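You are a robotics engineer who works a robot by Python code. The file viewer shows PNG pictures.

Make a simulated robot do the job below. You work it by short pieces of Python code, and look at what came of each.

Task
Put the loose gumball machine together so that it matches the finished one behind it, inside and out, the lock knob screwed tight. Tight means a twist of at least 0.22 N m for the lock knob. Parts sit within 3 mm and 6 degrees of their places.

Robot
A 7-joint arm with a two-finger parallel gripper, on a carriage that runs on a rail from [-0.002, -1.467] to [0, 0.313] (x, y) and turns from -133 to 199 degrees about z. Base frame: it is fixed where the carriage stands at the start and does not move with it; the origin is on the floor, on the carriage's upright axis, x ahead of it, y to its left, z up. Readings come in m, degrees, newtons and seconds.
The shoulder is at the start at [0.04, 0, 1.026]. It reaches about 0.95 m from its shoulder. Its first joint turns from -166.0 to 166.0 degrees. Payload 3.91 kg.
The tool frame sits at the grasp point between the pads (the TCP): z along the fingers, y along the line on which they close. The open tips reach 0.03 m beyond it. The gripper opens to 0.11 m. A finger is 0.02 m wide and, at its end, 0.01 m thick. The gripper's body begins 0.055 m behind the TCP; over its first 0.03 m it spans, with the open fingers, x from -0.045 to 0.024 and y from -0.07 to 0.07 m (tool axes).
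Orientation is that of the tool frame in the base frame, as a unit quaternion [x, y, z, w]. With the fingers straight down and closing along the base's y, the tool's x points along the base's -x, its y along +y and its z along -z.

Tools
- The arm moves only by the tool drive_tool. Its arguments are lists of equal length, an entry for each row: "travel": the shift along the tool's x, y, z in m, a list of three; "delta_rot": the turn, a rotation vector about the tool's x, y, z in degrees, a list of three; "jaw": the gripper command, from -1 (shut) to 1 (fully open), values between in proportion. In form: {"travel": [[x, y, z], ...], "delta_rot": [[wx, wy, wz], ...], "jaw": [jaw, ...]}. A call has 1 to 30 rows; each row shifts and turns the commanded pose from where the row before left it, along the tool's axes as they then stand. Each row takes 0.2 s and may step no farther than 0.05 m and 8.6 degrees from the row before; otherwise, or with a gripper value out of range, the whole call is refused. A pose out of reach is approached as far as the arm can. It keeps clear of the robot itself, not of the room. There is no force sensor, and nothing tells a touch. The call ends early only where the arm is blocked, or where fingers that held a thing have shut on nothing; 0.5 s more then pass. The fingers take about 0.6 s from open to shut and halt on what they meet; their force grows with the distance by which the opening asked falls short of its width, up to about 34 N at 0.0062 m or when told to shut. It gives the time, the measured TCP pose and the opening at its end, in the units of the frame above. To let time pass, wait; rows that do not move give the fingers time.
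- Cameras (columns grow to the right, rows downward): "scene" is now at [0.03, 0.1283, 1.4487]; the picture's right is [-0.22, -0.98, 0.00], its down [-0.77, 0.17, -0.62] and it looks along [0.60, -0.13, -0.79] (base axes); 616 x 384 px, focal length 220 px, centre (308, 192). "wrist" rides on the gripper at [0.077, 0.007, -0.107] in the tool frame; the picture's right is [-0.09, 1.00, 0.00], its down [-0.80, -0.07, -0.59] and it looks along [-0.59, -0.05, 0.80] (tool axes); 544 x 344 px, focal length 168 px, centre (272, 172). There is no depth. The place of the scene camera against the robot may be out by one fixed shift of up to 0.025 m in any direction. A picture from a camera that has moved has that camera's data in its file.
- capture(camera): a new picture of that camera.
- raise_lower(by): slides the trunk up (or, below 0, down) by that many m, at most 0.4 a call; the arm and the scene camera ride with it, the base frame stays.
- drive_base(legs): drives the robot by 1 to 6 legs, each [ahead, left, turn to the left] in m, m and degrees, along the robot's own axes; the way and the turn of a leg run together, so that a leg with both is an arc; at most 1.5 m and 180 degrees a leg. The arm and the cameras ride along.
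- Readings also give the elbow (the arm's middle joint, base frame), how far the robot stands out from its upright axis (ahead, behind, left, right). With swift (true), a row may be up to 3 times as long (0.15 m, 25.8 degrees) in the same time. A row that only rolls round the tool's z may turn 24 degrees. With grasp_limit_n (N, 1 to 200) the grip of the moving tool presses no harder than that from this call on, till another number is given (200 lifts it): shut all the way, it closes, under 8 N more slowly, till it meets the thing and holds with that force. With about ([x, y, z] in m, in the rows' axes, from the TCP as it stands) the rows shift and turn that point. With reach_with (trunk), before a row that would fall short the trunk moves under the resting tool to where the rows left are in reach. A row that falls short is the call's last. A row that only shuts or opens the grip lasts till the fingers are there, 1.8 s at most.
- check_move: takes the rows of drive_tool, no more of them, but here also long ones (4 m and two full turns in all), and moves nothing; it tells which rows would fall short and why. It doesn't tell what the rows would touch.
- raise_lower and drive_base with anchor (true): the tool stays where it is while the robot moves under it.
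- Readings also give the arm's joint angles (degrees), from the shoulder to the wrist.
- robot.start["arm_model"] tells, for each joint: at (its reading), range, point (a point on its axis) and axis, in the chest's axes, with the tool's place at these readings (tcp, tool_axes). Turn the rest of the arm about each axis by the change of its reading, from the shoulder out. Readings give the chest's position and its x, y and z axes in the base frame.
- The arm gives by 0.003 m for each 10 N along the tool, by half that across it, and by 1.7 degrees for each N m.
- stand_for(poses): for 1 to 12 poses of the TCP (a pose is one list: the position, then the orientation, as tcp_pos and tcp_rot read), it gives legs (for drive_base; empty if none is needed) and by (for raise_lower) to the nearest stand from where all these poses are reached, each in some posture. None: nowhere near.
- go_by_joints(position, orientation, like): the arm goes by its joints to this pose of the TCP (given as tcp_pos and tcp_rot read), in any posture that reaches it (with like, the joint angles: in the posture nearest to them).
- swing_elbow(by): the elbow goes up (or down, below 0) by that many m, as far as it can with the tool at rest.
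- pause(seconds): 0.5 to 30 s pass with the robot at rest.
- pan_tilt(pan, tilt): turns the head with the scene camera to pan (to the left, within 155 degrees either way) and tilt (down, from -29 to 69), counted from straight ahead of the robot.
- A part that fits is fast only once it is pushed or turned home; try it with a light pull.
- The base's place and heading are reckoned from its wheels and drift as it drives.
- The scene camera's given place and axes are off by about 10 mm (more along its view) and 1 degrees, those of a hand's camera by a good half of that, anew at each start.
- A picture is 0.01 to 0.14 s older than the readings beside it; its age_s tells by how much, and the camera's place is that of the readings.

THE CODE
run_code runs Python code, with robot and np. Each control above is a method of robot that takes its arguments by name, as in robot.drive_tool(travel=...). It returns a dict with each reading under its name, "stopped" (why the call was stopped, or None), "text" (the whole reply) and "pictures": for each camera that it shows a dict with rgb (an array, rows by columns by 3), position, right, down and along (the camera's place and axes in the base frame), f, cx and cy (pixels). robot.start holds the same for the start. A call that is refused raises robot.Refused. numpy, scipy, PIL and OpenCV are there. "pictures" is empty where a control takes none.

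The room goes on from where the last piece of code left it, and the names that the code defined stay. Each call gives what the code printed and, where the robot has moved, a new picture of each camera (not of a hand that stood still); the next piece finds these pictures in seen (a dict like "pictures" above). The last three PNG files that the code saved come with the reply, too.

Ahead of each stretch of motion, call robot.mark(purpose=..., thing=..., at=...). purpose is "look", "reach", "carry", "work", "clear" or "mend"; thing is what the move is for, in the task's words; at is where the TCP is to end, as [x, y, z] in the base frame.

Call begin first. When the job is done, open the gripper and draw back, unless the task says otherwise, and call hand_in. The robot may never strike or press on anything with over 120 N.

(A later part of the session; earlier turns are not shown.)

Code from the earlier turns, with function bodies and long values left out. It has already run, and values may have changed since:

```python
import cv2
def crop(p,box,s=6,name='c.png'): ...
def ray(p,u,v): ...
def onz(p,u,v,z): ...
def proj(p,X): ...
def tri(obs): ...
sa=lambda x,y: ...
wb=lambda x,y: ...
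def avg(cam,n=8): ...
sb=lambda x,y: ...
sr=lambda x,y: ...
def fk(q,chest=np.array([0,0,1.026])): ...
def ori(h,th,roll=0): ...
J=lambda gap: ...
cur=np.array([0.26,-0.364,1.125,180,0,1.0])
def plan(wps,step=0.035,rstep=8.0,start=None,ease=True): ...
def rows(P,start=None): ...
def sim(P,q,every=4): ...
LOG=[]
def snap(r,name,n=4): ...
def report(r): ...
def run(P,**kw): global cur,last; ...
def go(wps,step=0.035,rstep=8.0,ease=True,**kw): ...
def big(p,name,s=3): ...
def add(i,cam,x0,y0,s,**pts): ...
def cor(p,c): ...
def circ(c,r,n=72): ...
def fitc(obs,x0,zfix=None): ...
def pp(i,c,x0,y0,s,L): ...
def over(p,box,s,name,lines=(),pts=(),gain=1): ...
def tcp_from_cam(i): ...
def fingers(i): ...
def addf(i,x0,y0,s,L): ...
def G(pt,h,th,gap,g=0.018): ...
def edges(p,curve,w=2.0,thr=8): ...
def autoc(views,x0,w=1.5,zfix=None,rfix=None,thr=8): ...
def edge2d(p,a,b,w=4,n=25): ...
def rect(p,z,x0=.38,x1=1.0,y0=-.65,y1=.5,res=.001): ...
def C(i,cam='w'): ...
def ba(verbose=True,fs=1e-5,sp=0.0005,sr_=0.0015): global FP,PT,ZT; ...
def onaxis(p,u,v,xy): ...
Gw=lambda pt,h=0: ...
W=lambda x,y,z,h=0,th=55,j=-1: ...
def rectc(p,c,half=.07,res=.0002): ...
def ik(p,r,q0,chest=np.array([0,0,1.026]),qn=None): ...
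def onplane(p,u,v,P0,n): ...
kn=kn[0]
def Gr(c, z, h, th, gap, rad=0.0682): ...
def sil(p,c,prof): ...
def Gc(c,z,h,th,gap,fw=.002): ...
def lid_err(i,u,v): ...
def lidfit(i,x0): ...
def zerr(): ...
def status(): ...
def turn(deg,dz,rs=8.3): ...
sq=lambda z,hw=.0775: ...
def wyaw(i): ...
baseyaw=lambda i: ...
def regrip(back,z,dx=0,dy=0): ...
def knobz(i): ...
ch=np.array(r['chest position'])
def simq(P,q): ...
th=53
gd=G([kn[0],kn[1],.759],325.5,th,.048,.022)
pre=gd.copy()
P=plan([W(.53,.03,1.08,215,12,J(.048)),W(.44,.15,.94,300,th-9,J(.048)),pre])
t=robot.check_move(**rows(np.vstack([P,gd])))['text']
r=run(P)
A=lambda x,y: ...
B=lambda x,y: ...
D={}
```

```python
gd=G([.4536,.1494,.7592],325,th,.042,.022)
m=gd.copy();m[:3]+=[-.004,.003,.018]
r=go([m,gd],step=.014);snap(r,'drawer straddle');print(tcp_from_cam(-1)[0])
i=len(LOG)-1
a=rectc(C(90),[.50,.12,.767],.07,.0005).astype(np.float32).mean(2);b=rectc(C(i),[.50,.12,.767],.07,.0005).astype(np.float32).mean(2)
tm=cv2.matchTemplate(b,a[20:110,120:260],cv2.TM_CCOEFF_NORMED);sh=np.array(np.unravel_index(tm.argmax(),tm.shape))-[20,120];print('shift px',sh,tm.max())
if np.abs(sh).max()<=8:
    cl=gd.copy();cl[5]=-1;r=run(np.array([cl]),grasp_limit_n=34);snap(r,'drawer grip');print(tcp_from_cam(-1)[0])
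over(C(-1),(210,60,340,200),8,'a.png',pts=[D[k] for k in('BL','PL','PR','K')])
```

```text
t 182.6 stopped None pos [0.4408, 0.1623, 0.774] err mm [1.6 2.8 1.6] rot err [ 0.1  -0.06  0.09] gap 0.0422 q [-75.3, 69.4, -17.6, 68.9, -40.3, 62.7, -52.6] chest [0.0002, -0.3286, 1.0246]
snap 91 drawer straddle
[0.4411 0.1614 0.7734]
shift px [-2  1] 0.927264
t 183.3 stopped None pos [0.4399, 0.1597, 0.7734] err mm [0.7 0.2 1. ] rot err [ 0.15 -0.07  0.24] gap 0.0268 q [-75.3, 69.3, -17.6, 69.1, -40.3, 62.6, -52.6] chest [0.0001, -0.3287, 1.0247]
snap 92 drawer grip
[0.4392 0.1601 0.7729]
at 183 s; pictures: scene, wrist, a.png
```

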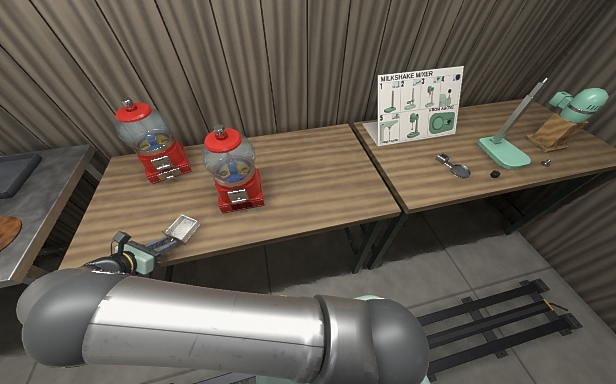

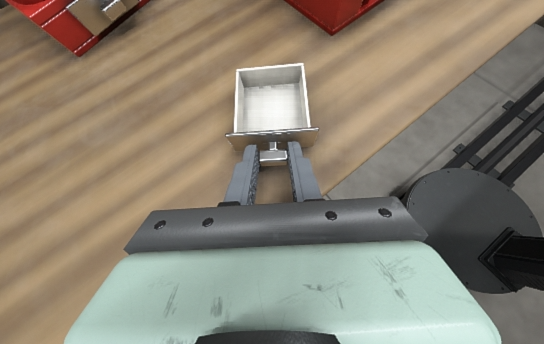

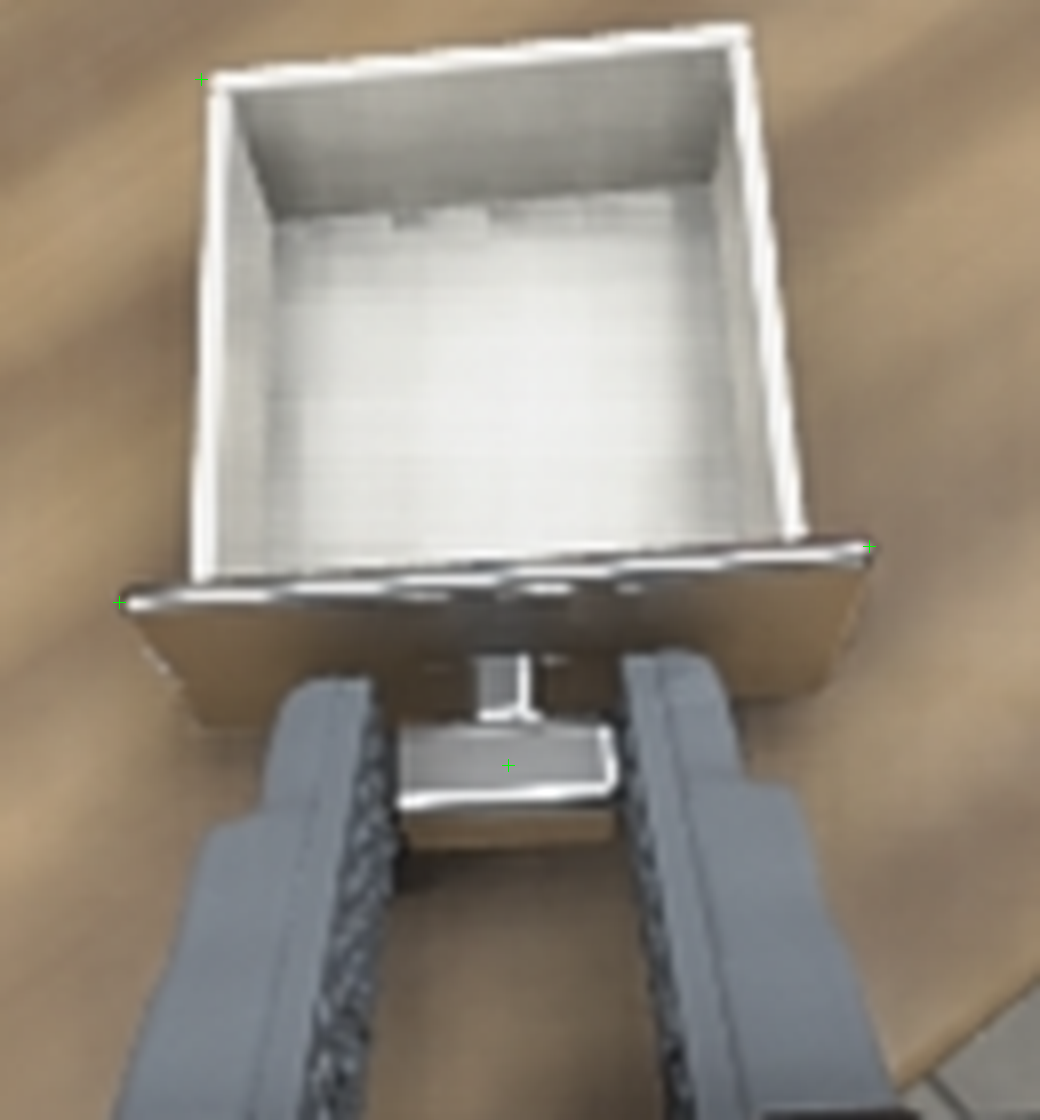

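```python
P=plan([W(.432,.155,.792,326,th),W(.402,.03,.793,343,th),W(.403,-.07,.786,357,th),W(.416,-.0888,.783,360,th)],step=.028)
t=robot.check_move(**rows(np.vstack([P,W(.505,-.0888,.782,360,th)])))['text'];print(t)
Q,E=simq(P,LOG[-1]['q']);print(Q[[3,6,9,-1]].round(),E)
assert 'every' in t
robot.mark(purpose='carry',thing='drawer of the gumball machine',at=[.505,-.0888,.781])
r=run(P);snap(r,'drawer at slot');p=tcp_from_cam(-1)[0];print(p)
S=[[.5427,-.089+a*.0373,z] for a,z in[(1,.7485),(1,.78),(-1,.78),(-1,.7485),(1,.7485)]]
over(C(-1),(180,20,360,190),7,'a.png',[S]);crop(C(-1),(180,20,360,120),8,'b.png');crop(C(-1,'s'),(200,170,300,270),9,'c.png')
```

```text
every row is in reach
[[ -83.   57.  -24.   99.  -52.   44.  -42.]
 [ -94.   56.  -38.  120.  -79.   22.  -18.]
 [ -78.   50.  -27.  137. -134.   38.   20.]
 [ -74.   50.  -27.  137. -140.   40.   22.]] 0.013859979835183805
t 186.1 stopped None pos [0.418, -0.0872, 0.782] err mm [ 2.   1.6 -1. ] rot err [ 0.26 -0.13 -0.  ] gap 0.0268 q [-80.5, 52.6, -33.2, 136.7, -143.4, 36.5, 29.4] chest [0.0, -0.3286, 1.0246]
snap 93 drawer at slot
[ 0.4176 -0.0872  0.7812]
at 186 s; pictures: scene, wrist, a.png, b.png, c.png
```

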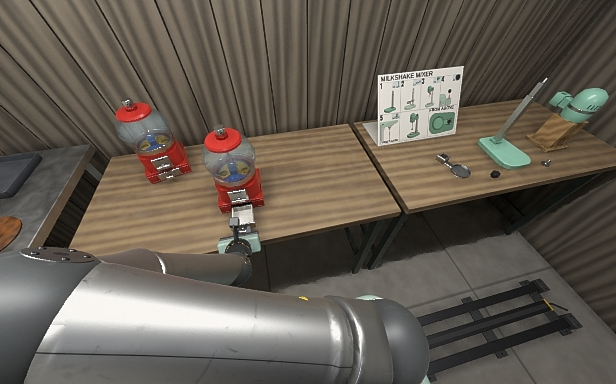

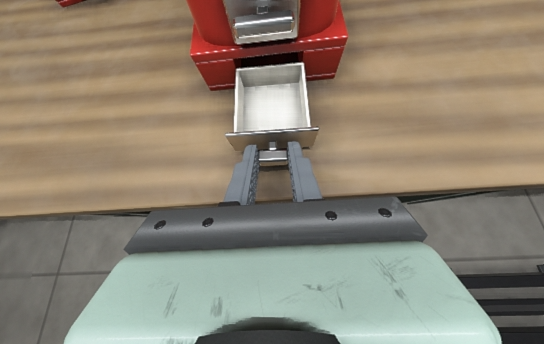

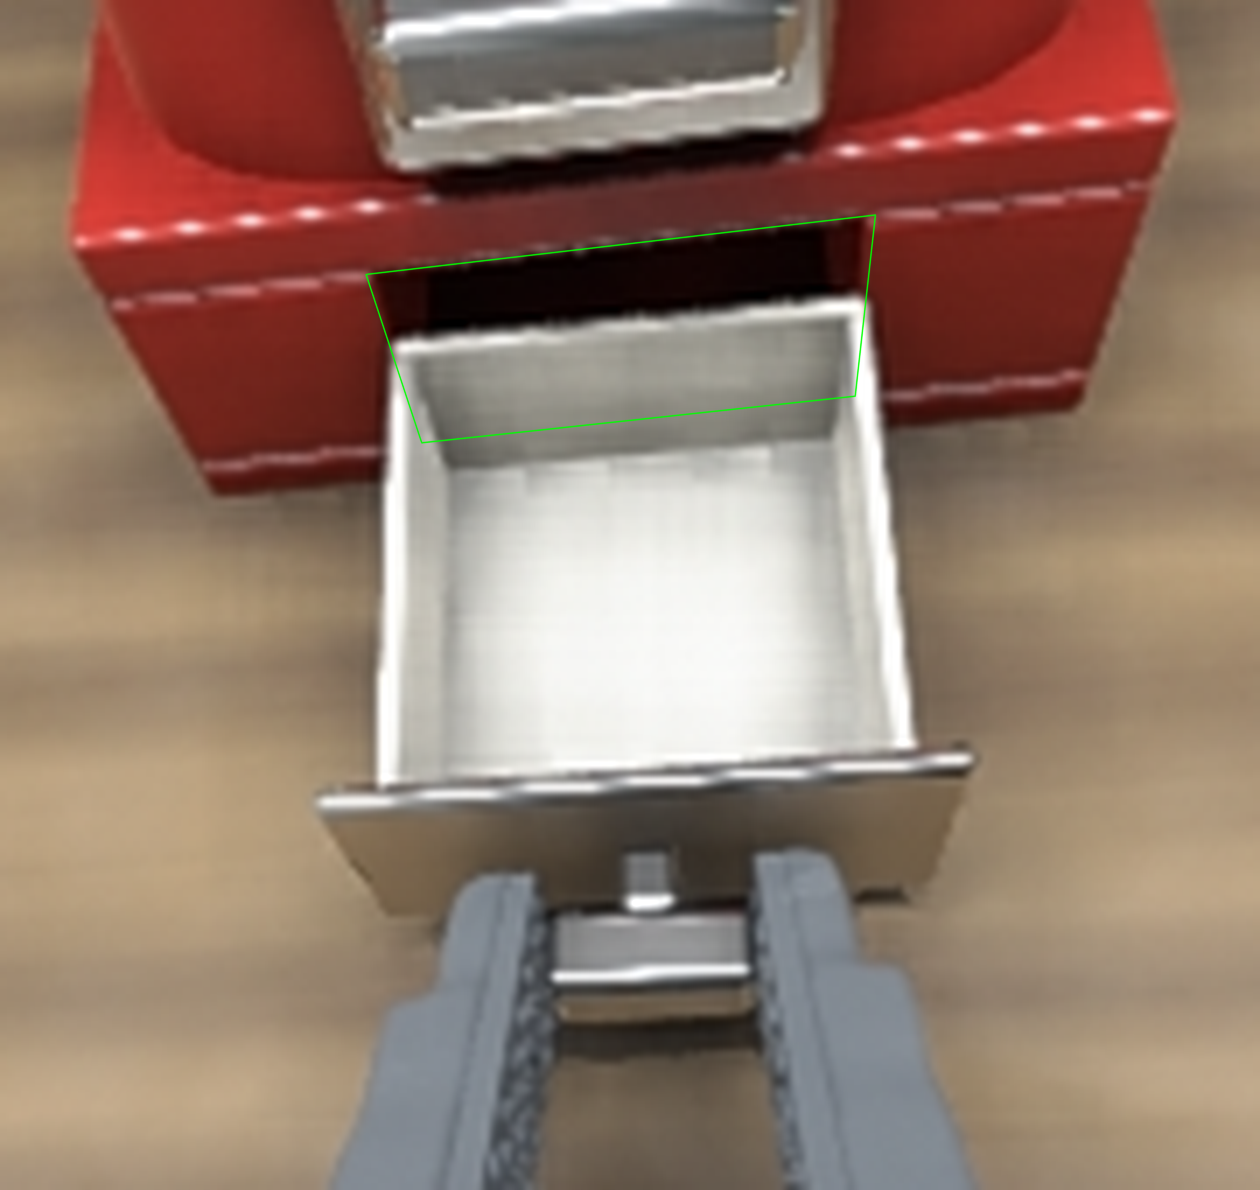

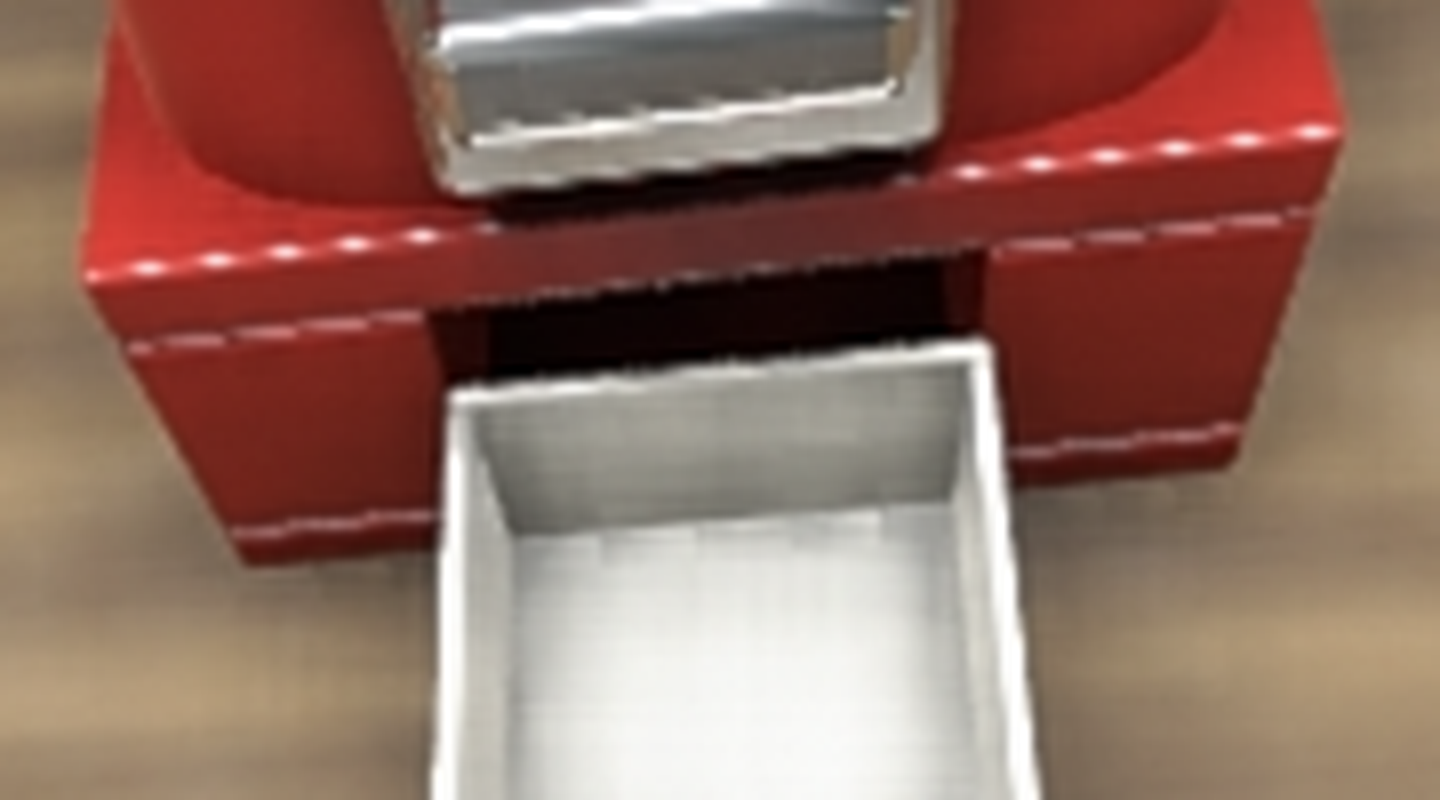

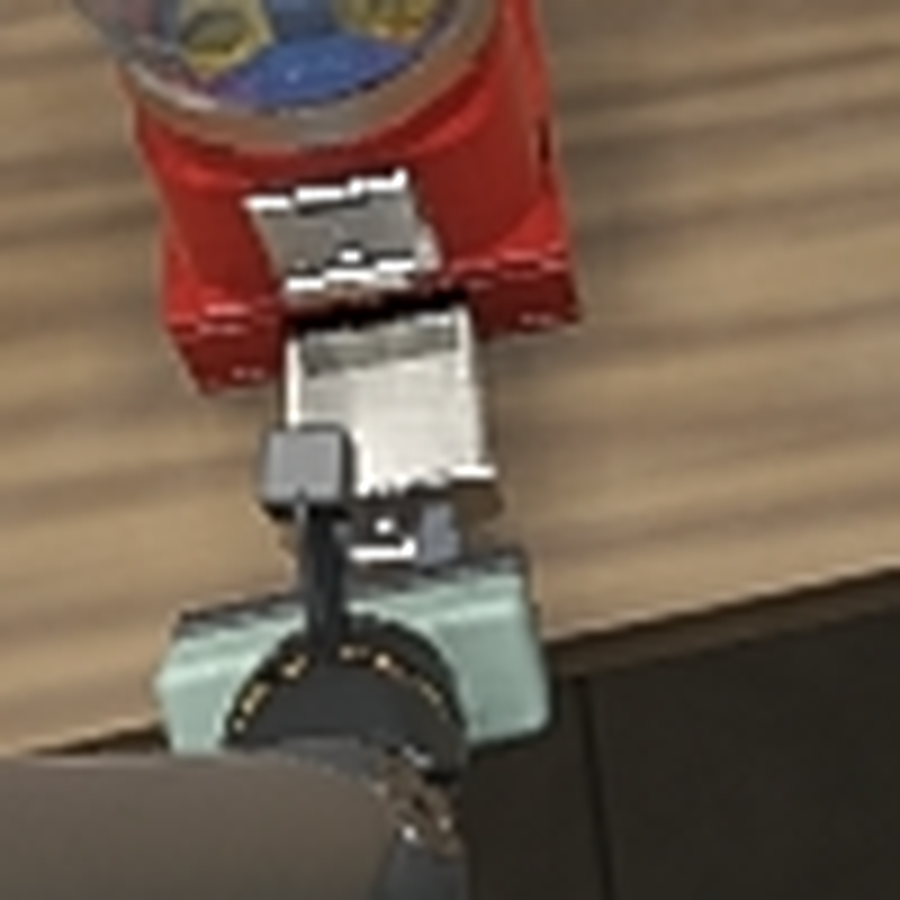

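```python
print(cur)
print(len(LOG), LOG[-1].keys())
print(S)
p=C(93,'w')
crop(p,(0,0,544,344),2,'a.png')
crop(p,(180,20,340,130),8,'b.png')
```

```text
[  0.416   -0.0888   0.783  360.      53.      -1.    ]
94 dict_keys(['name', 'cmd', 'p', 'r', 'gap', 'q', 'chest', 'w', 's'])
[[0.5427, -0.051699999999999996, 0.7485], [0.5427, -0.051699999999999996, 0.78], [0.5427, -0.1263, 0.78], [0.5427, -0.1263, 0.7485], [0.5427, -0.051699999999999996, 0.7485]]
at 186 s; pictures: a.png, b.png
```

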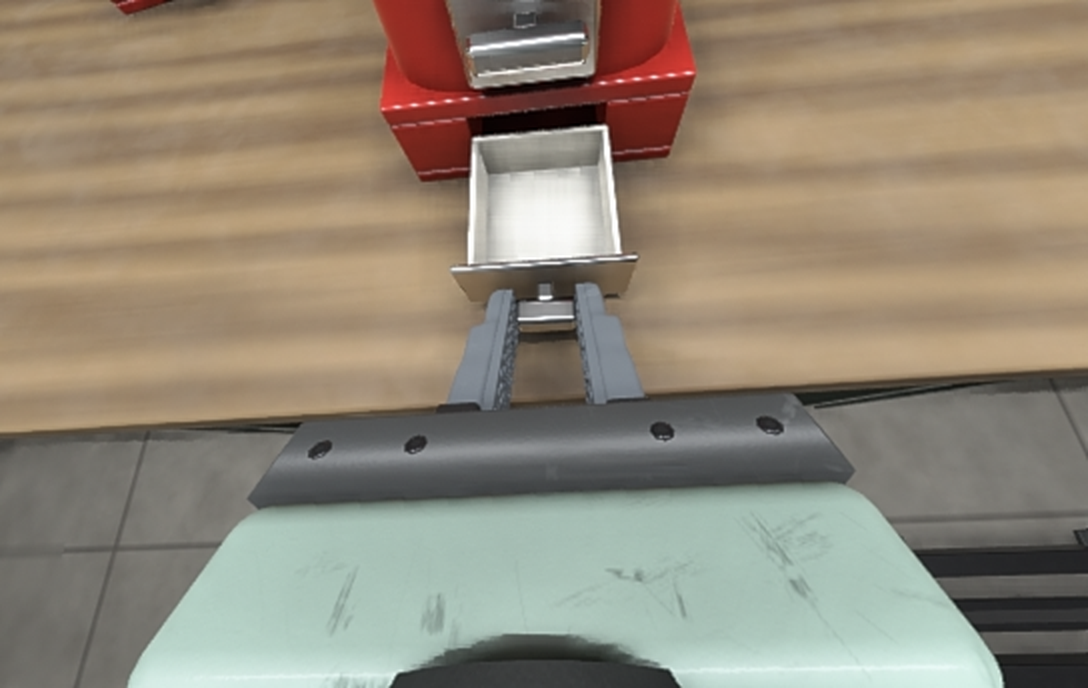

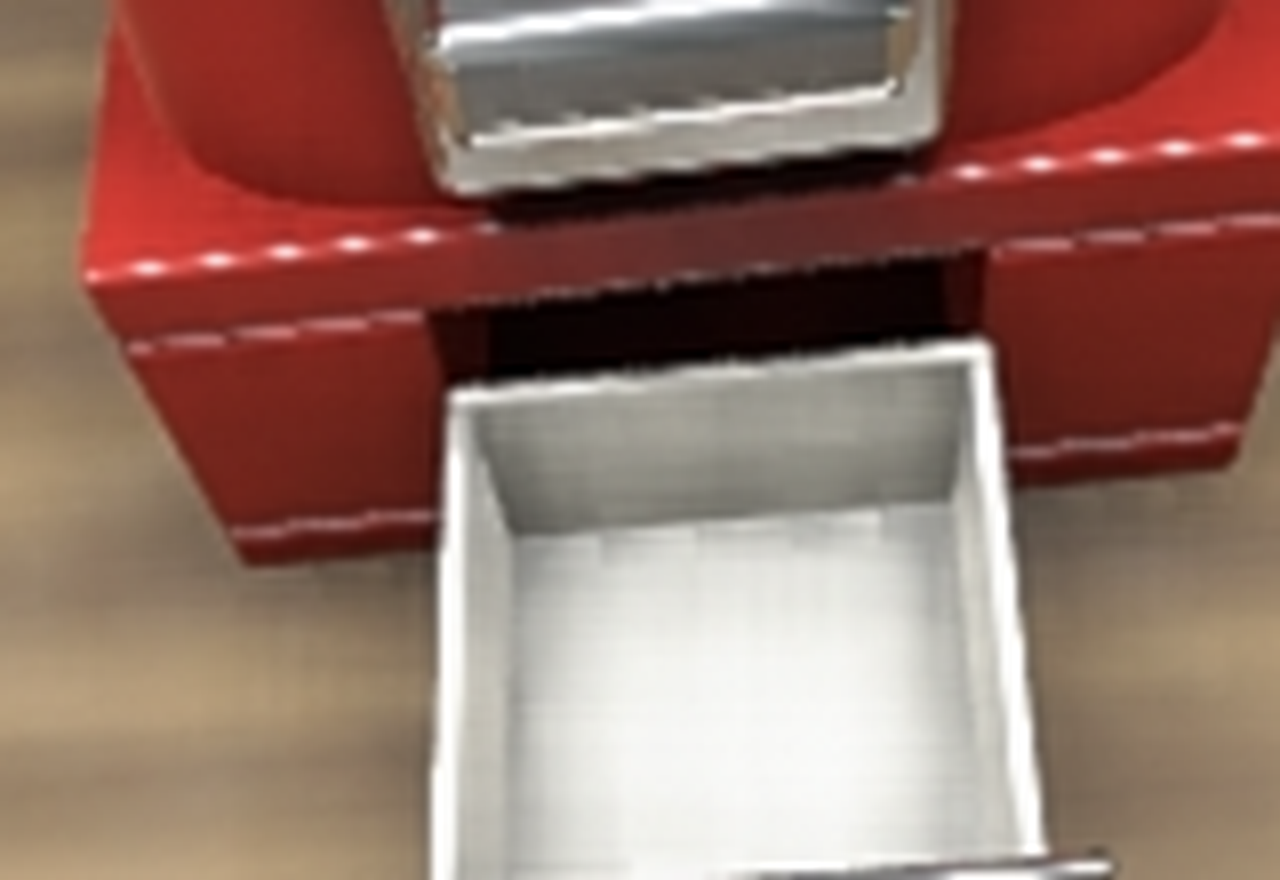

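```python
p=C(93,'w')
f=lambda a,b:(180+a/8,20+b/8)
for uv in [(426,313),(990,248)]:
    print('slot',onplane(p,*f(*uv),[0.5427,0,0],np.array([1.,0,0])))
for z in [0.774,0.776,0.778]:
    print(z,[np.round(onz(p,*f(*uv),z),4) for uv in [(447,393),(992,338),(430,870),(1048,850)]])
print(p['position'],LOG[93]['p'],LOG[93]['r'].as_matrix())
```

```text
slot [ 0.5427 -0.0528  0.7799]
slot [ 0.5427 -0.1251  0.7798]
0.774 [array([ 0.5359, -0.0539,  0.774 ]), array([ 0.5348, -0.1251,  0.774 ]), array([ 0.4648, -0.0525,  0.774 ]), array([ 0.4601, -0.1233,  0.774 ])]
0.776 [array([ 0.5335, -0.0545,  0.776 ]), array([ 0.5325, -0.1246,  0.776 ]), array([ 0.4635, -0.0531,  0.776 ]), array([ 0.4589, -0.1229,  0.776 ])]
0.778 [array([ 0.5312, -0.0551,  0.778 ]), array([ 0.5302, -0.1242,  0.778 ]), array([ 0.4622, -0.0537,  0.778 ]), array([ 0.4578, -0.1225,  0.778 ])]
[ 0.3794 -0.0946  0.9094] [ 0.418  -0.0872  0.782 ] [[ 0.6     0.      0.8   ]
 [-0.0036 -1.      0.0027]
 [ 0.8    -0.0045 -0.6   ]]
at 186 s; pictures: none, as the robot has not moved
```

```python
robot.mark(purpose='carry',thing='drawer',at=[.505,-.0885,.781])
r=go([W(.424,-.0885,.7835,360,53),W(.445,-.0885,.7835,360,53)],step=0.005)
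snap(r,'drawer entering')
p=C(94,'w')
over(p,(180,20,360,160),7,'b.png',lines=[S])
print(r['tcp_pos'],r['finger_gap'],(LOG[93]['r'].inv()*LOG[94]['r']).as_rotvec(degrees=True))
```

```text
t 187.9 stopped None pos [0.4402, -0.0891, 0.7829] err mm [-4.8 -0.6 -0.6] rot err [-0.    0.54 -1.02] gap 0.0269 q [-77.4, 52.5, -33.7, 133.9, -144.6, 34.1, 27.8] chest [-0.0017, -0.3282, 1.0246]
snap 94 drawer entering
[0.4402, -0.0891, 0.7829] 0.0269 [-0.9749 -0.6639  0.4108]
at 188 s; pictures: scene, wrist, b.png
```

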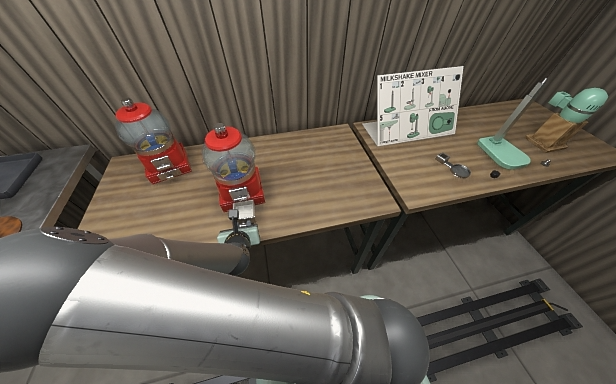

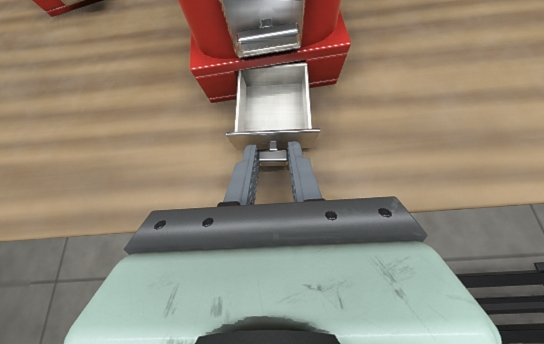

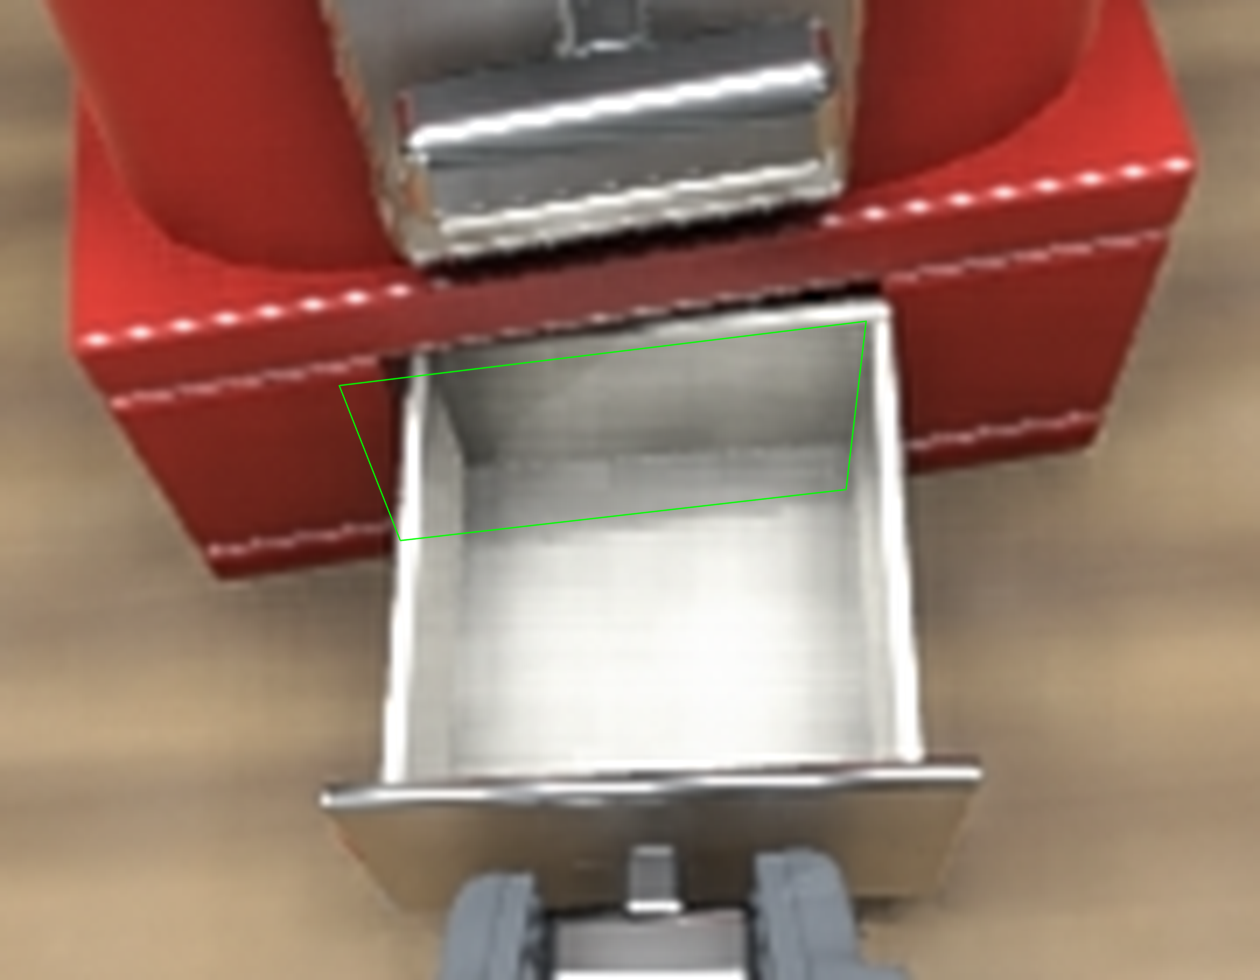

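```python
p=C(94,'w')
crop(p,(180,20,360,160),7,'b.png')
crop(p,(280,45,330,95),20,'c.png')
f=lambda a,b:(180+a/7,20+b/7)
p0=C(93,'w')
over(p0,(180,20,360,160),7,'a.png',lines=[S,sq(0.7415),sq(0.789)])
for uv,z in [((378,360),.78),((880,285),.78),((215,580),.7415),((1092,450),.7415),((75,350),.789),((1197,162),.789)]:
    print(uv,np.round(onz(p,*f(*uv),z),4))
print(p['position'])
```

```text
(378, 360) [ 0.5463 -0.0574  0.78  ]
(880, 285) [ 0.5487 -0.129   0.78  ]
(215, 580) [ 0.5449 -0.0167  0.7415]
(1092, 450) [ 0.551  -0.1697  0.7415]
(75, 350) [ 0.5444 -0.0179  0.789 ]
(1197, 162) [ 0.5525 -0.17    0.789 ]
[ 0.4008 -0.0954  0.9106]
at 188 s; pictures: b.png, c.png, a.png
```

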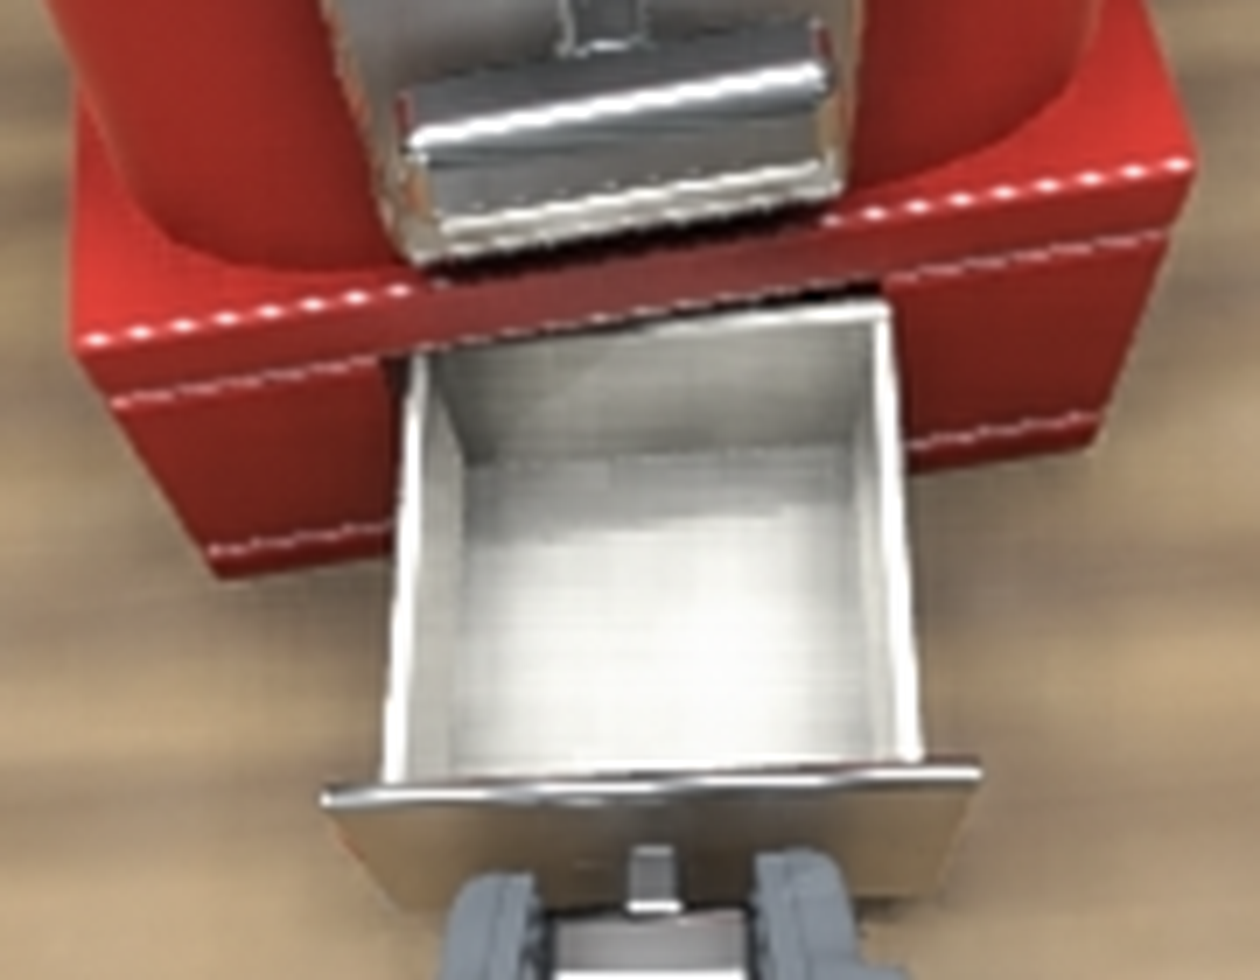

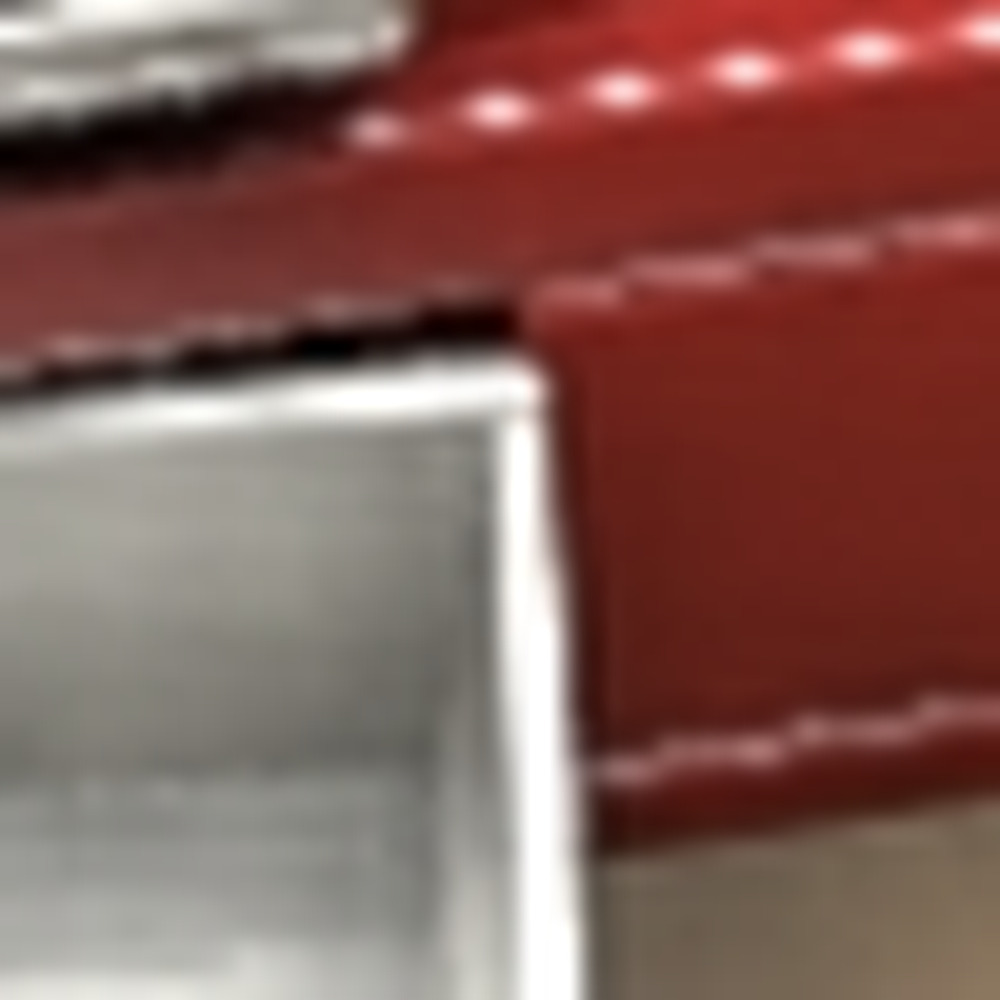

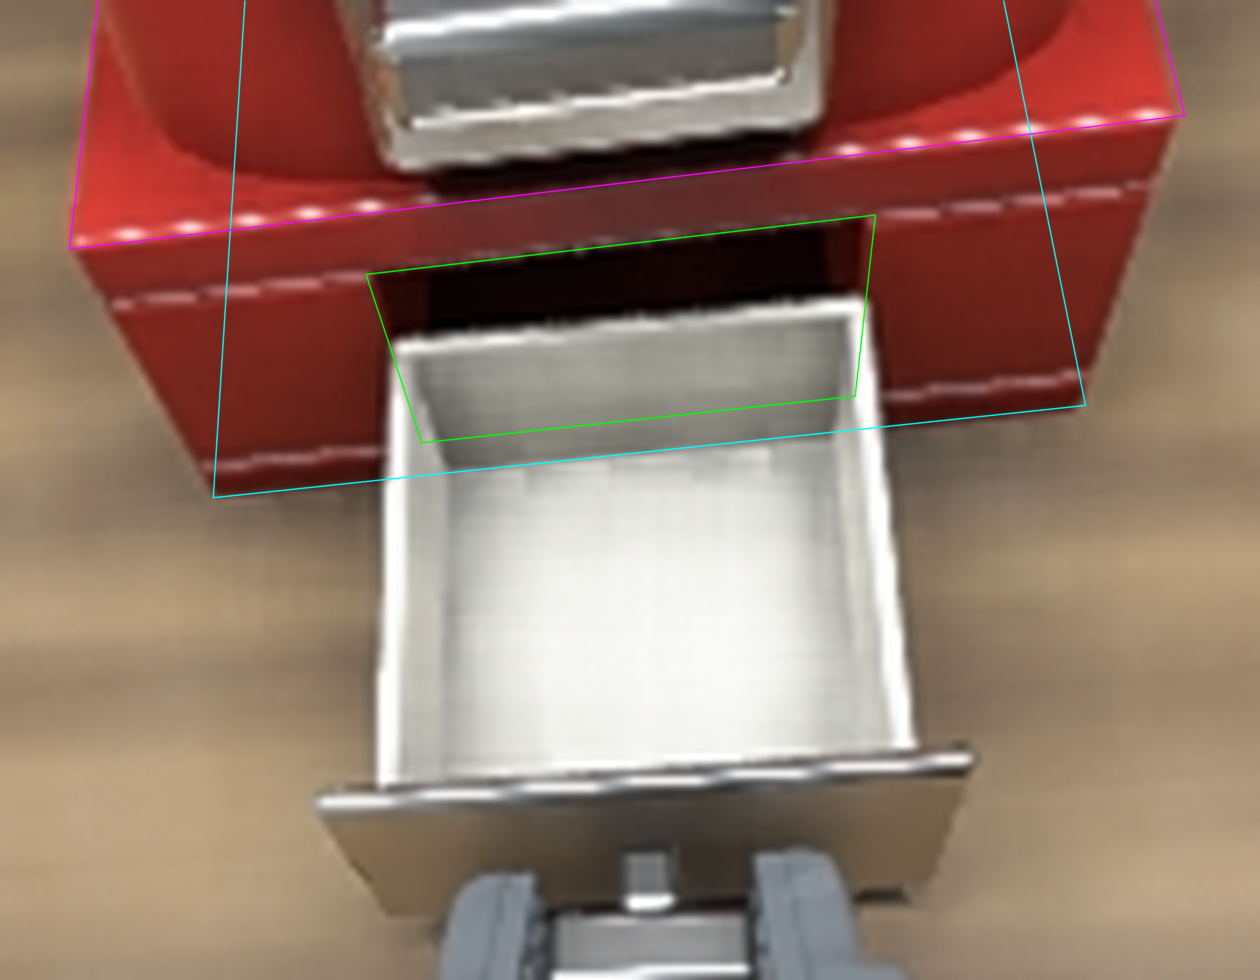

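```python
from scipy.ndimage import map_coordinates
from scipy.optimize import least_squares
def ridge(p,a,b,n=25,hw=2.5,mode='ridge',ch=None):
    img=p['rgb'].astype(float); img=img.mean(2) if ch is None else img@np.array(ch,float)
    a=np.array(a,float);b=np.array(b,float);d=(b-a)/np.linalg.norm(b-a);nn=np.array([-d[1],d[0]])
    out=[]
    for t in np.linspace(0,1,n):
        c=a+(b-a)*t;s=np.linspace(-hw,hw,101)
        pr=np.mean([map_coordinates(img,[(c[1]+k*d[1]+s*nn[1])-.5,(c[0]+k*d[0]+s*nn[0])-.5],order=3) for k in (-1,0,1)],0)
        k=np.argmax(pr) if mode=='ridge' else np.argmax(np.abs(np.gradient(pr)))
        out.append(c+s[k]*nn)
    return np.array(out)
f=lambda a,b:(180+a/7,20+b/7)
def linez(p,a,b,z,**k):
    U=ridge(p,f(*a),f(*b),**k);X=np.array([onz(p,*u,z) for u in U])[:,:2]
    c=X.mean(0);d=np.linalg.svd(X-c)[2][0]
    ang=(np.degrees(np.arctan2(d[1],d[0]))+45)%90-45
    return np.round(c,4),round(ang,2),round(1000*np.std((X-c)@[-d[1],d[0]]),2)
p0=C(93,'w');p=C(94,'w')
print('93')
for nm,a,b,z in [('L',(400,380),(388,760),.776),('R',(862,330),(903,720),.776),('B',(420,345),(840,305),.776),('plate',(340,803),(950,760),.783),('top',(110,237),(1150,117),.789)]:
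    print(nm,linez(p0,a,b,z))
print('94')
for nm,a,b,z in [('L',(415,400),(396,760),.777),('R',(882,340),(910,730),.777),('B',(680,322),(860,308),.777),('plate',(340,798),(960,773),.784),('top',(110,338),(400,292),.789),('top',(850,218),(1170,165),.789)]:
    print(nm,linez(p,a,b,z))
# fixed background: table's front edge
for q,(a,b,c,d) in [(p0,((5,217),(140,209),(410,196),(538,185))),(p,((5,240),(135,232),(420,211),(538,201)))]:
    for aa,bb in [(a,b),(c,d)]:
        U=ridge(q,aa,bb,hw=4,mode='edge',ch=[1,0,-1]);X=np.array([onz(q,*u,.7415) for u in U]);print(np.round(np.median(X,0),4))
```

```text
93
L (array([ 0.494 , -0.0549]), np.float64(-1.44), np.float64(0.26))
R (array([ 0.4933, -0.1221]), np.float64(-1.02), np.float64(0.26))
B (array([ 0.5314, -0.0899]), np.float64(-1.14), np.float64(0.29))
plate (array([ 0.4538, -0.0883]), np.float64(-1.39), np.float64(1.17))
top (array([ 0.5426, -0.0911]), np.float64(-0.22), np.float64(1.15))
94
L (array([ 0.5116, -0.06  ]), np.float64(-4.34), np.float64(0.31))
R (array([ 0.5101, -0.1267]), np.float64(-3.65), np.float64(0.28))
B (array([ 0.5481, -0.1137]), np.float64(-1.27), np.float64(0.21))
plate (array([ 0.4726, -0.0912]), np.float64(-3.33), np.float64(0.92))
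top (array([ 0.5468, -0.043 ]), np.float64(2.51), np.float64(0.14))
top (array([ 0.5514, -0.1455]), np.float64(2.81), np.float64(0.14))
[0.4008 0.1335 0.7415]
[ 0.3997 -0.2705  0.7415]
[0.3993 0.1282 0.7415]
[ 0.3986 -0.2712  0.7415]
at 188 s; pictures: none, as the robot has not moved
```

```python
robot.mark(purpose='mend',thing='drawer',at=[.428,-.0985,.783])
r=go([W(.436,-.0895,.7835,360.5,53),W(.428,-.0985,.7835,364,53)],step=0.006,rstep=2)
snap(r,'drawer realigned')
p=C(95,'w')
crop(p,(180,20,360,160),7,'b.png')
```

```text
t 189.2 stopped None pos [0.4302, -0.0982, 0.783] err mm [ 2.2  0.3 -0.5] rot err [ 0.16 -0.12  0.3 ] gap 0.0269 q [-75.2, 51.9, -32.1, 138.1, -152.7, 41.5, 31.0] chest [-0.0002, -0.3283, 1.0261]
snap 95 drawer realigned
at 189 s; pictures: scene, wrist, b.png
```

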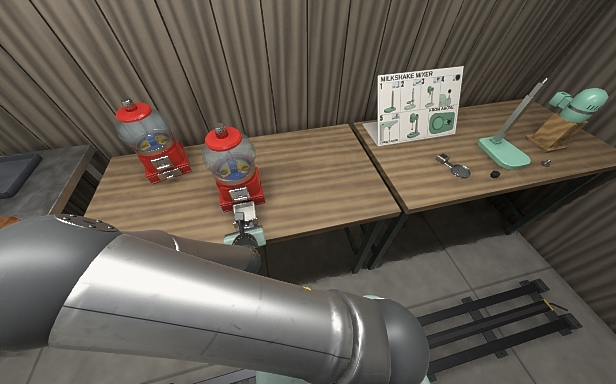

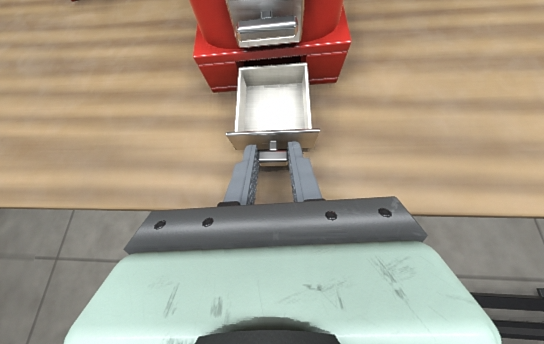

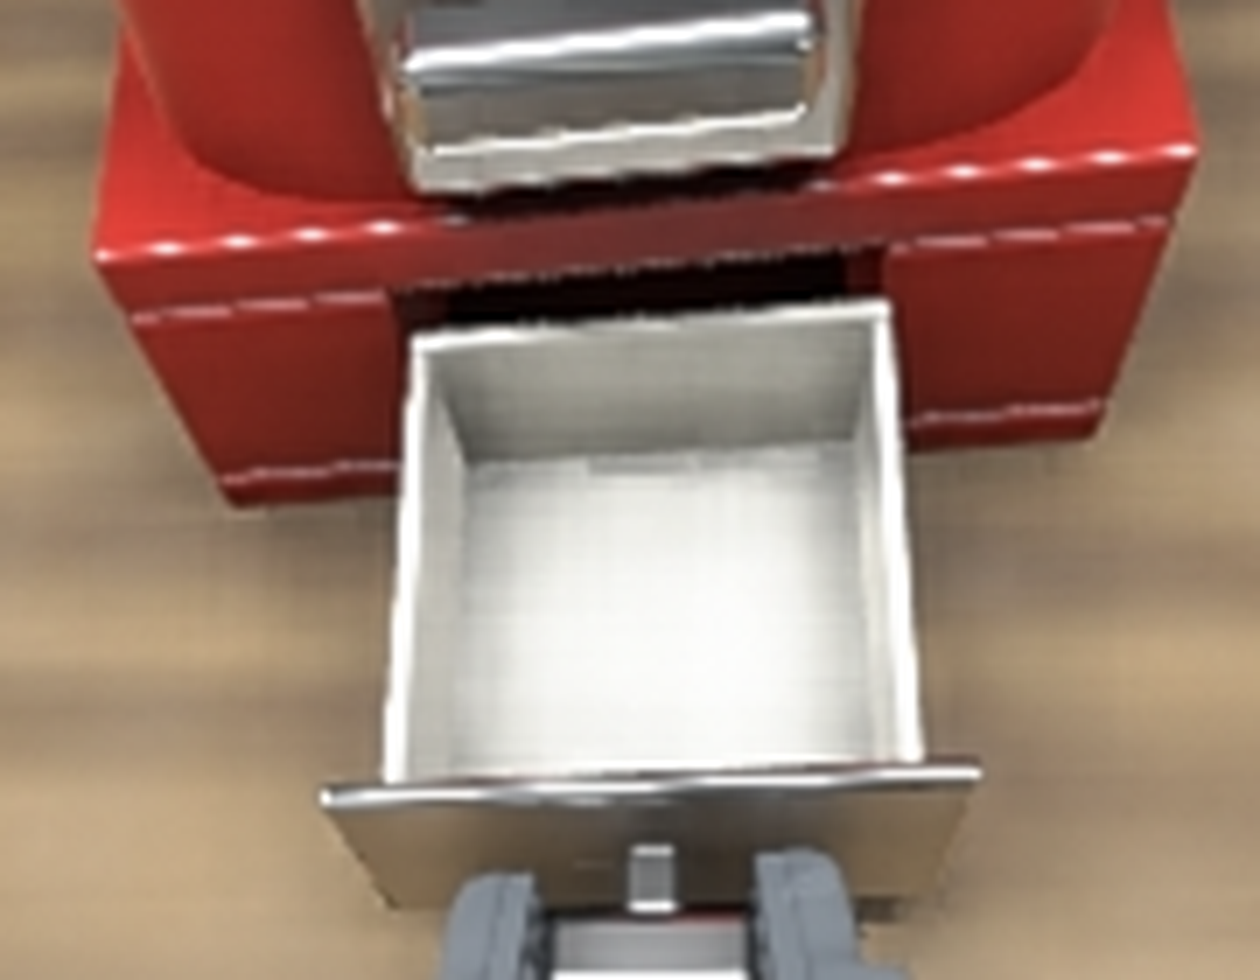

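```python
p=C(95,'w')
for nm,a,b,z in [('L',(415,400),(396,760),.777),('R',(882,340),(910,730),.777),('B',(440,340),(860,308),.777),('plate',(340,798),(960,773),.784),('topL',(110,255),(400,226),.789),('topR',(870,182),(1170,151),.789),('top',(110,255),(1170,151),.789)]:
    print(nm,linez(p,a,b,z))
# slot edges (vertical) just under the ceiling
UL=ridge(p,f(388,303),f(393,322),n=4,hw=2,mode='edge',ch=[1,0,0]);UR=ridge(p,f(886,258),f(884,280),n=4,hw=2,mode='edge',ch=[1,0,0])
print((UL-[180,20])*7,(UR-[180,20])*7)
a=np.radians(2.5);nrm=np.array([np.cos(a),np.sin(a),0]);P0=[0.5485,-0.093,0]
for U in (UL,UR): print([np.round(onplane(p,*u,P0,nrm),4) for u in U])
# base outer edges
for a_,b_ in [((110,290),(215,480)),((1185,190),(1105,410))]:
    U=ridge(p,f(*a_),f(*b_),n=6,hw=2.5,mode='edge',ch=[0,1,0]);print(np.round([onplane(p,*u,P0,nrm) for u in U],4))
for z in [.775,.777,.779]:
    print(z,[np.round(onz(p,*f(*uv),z),4) for uv in [(419,342),(880,307),(411,334),(888,299)]])
print('floor corners',[np.round(onz(p,*f(*uv),.7535),4) for uv in [(470,463),(855,440)]])
over(p,(228,50,318,90),14,'b.png',gain=1.6)
```

```text
L (array([ 0.501 , -0.0636]), np.float64(1.07), np.float64(0.31))
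R (array([ 0.5055, -0.131 ]), np.float64(1.44), np.float64(0.29))
B (array([ 0.5429, -0.0968]), np.float64(1.72), np.float64(0.48))
plate (array([ 0.4644, -0.0986]), np.float64(1.4), np.float64(1.03))
topL (array([ 0.5488, -0.0415]), np.float64(2.44), np.float64(0.2))
topR (array([ 0.5539, -0.1478]), np.float64(2.91), np.float64(0.2))
top (array([ 0.5506, -0.0955]), np.float64(2.75), np.float64(1.1))
[[389.3539 302.6437]
 [392.1037 308.692 ]
 [394.0411 314.9541]
 [395.9786 321.2162]] [[884.8846 257.8986]
 [882.266  265.0545]
 [881.8782 272.4132]
 [882.048  279.8225]]
[array([ 0.547 , -0.0584,  0.7797]), array([ 0.547 , -0.0585,  0.7787]), array([ 0.547 , -0.0585,  0.7777]), array([ 0.547 , -0.0585,  0.7766])]
[array([ 0.5501, -0.1307,  0.7798]), array([ 0.5501, -0.1305,  0.7788]), array([ 0.5501, -0.1306,  0.7776]), array([ 0.5501, -0.1307,  0.7764])]
[[ 0.5453 -0.0187  0.7855]
 [ 0.5452 -0.0185  0.7792]
 [ 0.5453 -0.0186  0.7726]
 [ 0.5453 -0.0186  0.7654]
 [ 0.5452 -0.0185  0.7576]
 [ 0.5453 -0.0186  0.7492]]
[[ 0.5519 -0.1706  0.7858]
 [ 0.5519 -0.1707  0.7795]
 [ 0.5519 -0.1706  0.7728]
 [ 0.5519 -0.1706  0.7655]
 [ 0.5519 -0.1706  0.7576]
 [ 0.5519 -0.1707  0.7489]]
0.775 [array([ 0.5446, -0.0618,  0.775 ]), array([ 0.5467, -0.1305,  0.775 ]), array([ 0.5463, -0.0604,  0.775 ]), array([ 0.5481, -0.1317,  0.775 ])]
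0.777 [array([ 0.5424, -0.0625,  0.777 ]), array([ 0.5444, -0.1302,  0.777 ]), array([ 0.544 , -0.0612,  0.777 ]), array([ 0.5458, -0.1314,  0.777 ])]
0.779 [array([ 0.5401, -0.0632,  0.779 ]), array([ 0.5421, -0.1299,  0.779 ]), array([ 0.5417, -0.0619,  0.779 ]), array([ 0.5435, -0.131 ,  0.779 ])]
floor corners [array([ 0.5424, -0.065 ,  0.7535]), array([ 0.5437, -0.1288,  0.7535])]
at 189 s; pictures: b.png
```

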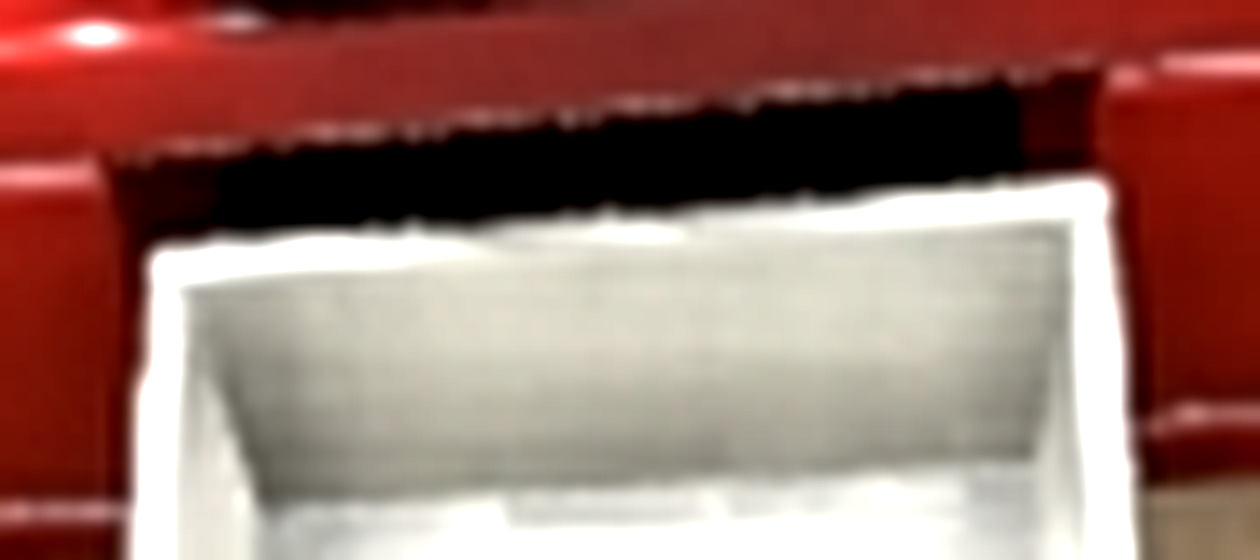

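```python
robot.mark(purpose='carry',thing='drawer',at=[.511,-.0962,.781])
r=go([W(.433,-.0985,.7835,365.3,53)],step=0.003,rstep=1)
snap(r,'drawer at mouth')
def meas(i):
    p=C(i,'w')
    for nm,a,b,z in [('L',(415,400),(396,760),.777),('R',(882,340),(910,730),.777)]:
        print(nm,linez(p,a,b,z))
    print([np.round(onz(p,*f(*uv),.777),4) for uv in [(419,342),(880,307)]])
    for y,x in [(-.0585,.547),(-.1306,.5501)]:
        a_,b_=proj(p,np.array([[x,y,.7795],[x,y,.778]]))
        U=ridge(p,a_,b_,n=3,hw=2,mode='edge',ch=[1,0,0]);print('slot',np.round([onplane(p,*u,P0,nrm) for u in U],4)[:,1])
    for y,x in [(-.0186,.5453),(-.1706,.5519)]:
        a_,b_=proj(p,np.array([[x,y,.785],[x,y,.75]]))
        U=ridge(p,a_,b_,n=5,hw=4,mode='edge',ch=[0,1,0]);print('base',np.round([onplane(p,*u,P0,nrm) for u in U],4)[:,1])
    crop(p,(180,20,360,160),7,'b.png')
meas(96)
```

```text
t 190.0 stopped None pos [0.4335, -0.0993, 0.7814] err mm [ 0.5 -0.8 -2.1] rot err [ 0.22 -0.12 -0.07] gap 0.0269 q [-74.0, 51.9, -31.9, 137.8, -154.6, 42.2, 31.0] chest [-0.0003, -0.3282, 1.0261]
snap 96 drawer at mouth
L (array([ 0.5048, -0.0615]), np.float64(2.09), np.float64(0.3))
R (array([ 0.5104, -0.1282]), np.float64(2.39), np.float64(0.29))
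[array([ 0.5458, -0.0597,  0.777 ]), array([ 0.5489, -0.1267,  0.777 ])]
slot [-0.058  -0.058  -0.0597]
slot [-0.1295 -0.1294 -0.1294]
base [-0.0184 -0.0182 -0.0182 -0.0183 -0.0182]
base [-0.1691 -0.1691 -0.169  -0.169  -0.1691]
at 190 s; pictures: scene, wrist, b.png
```

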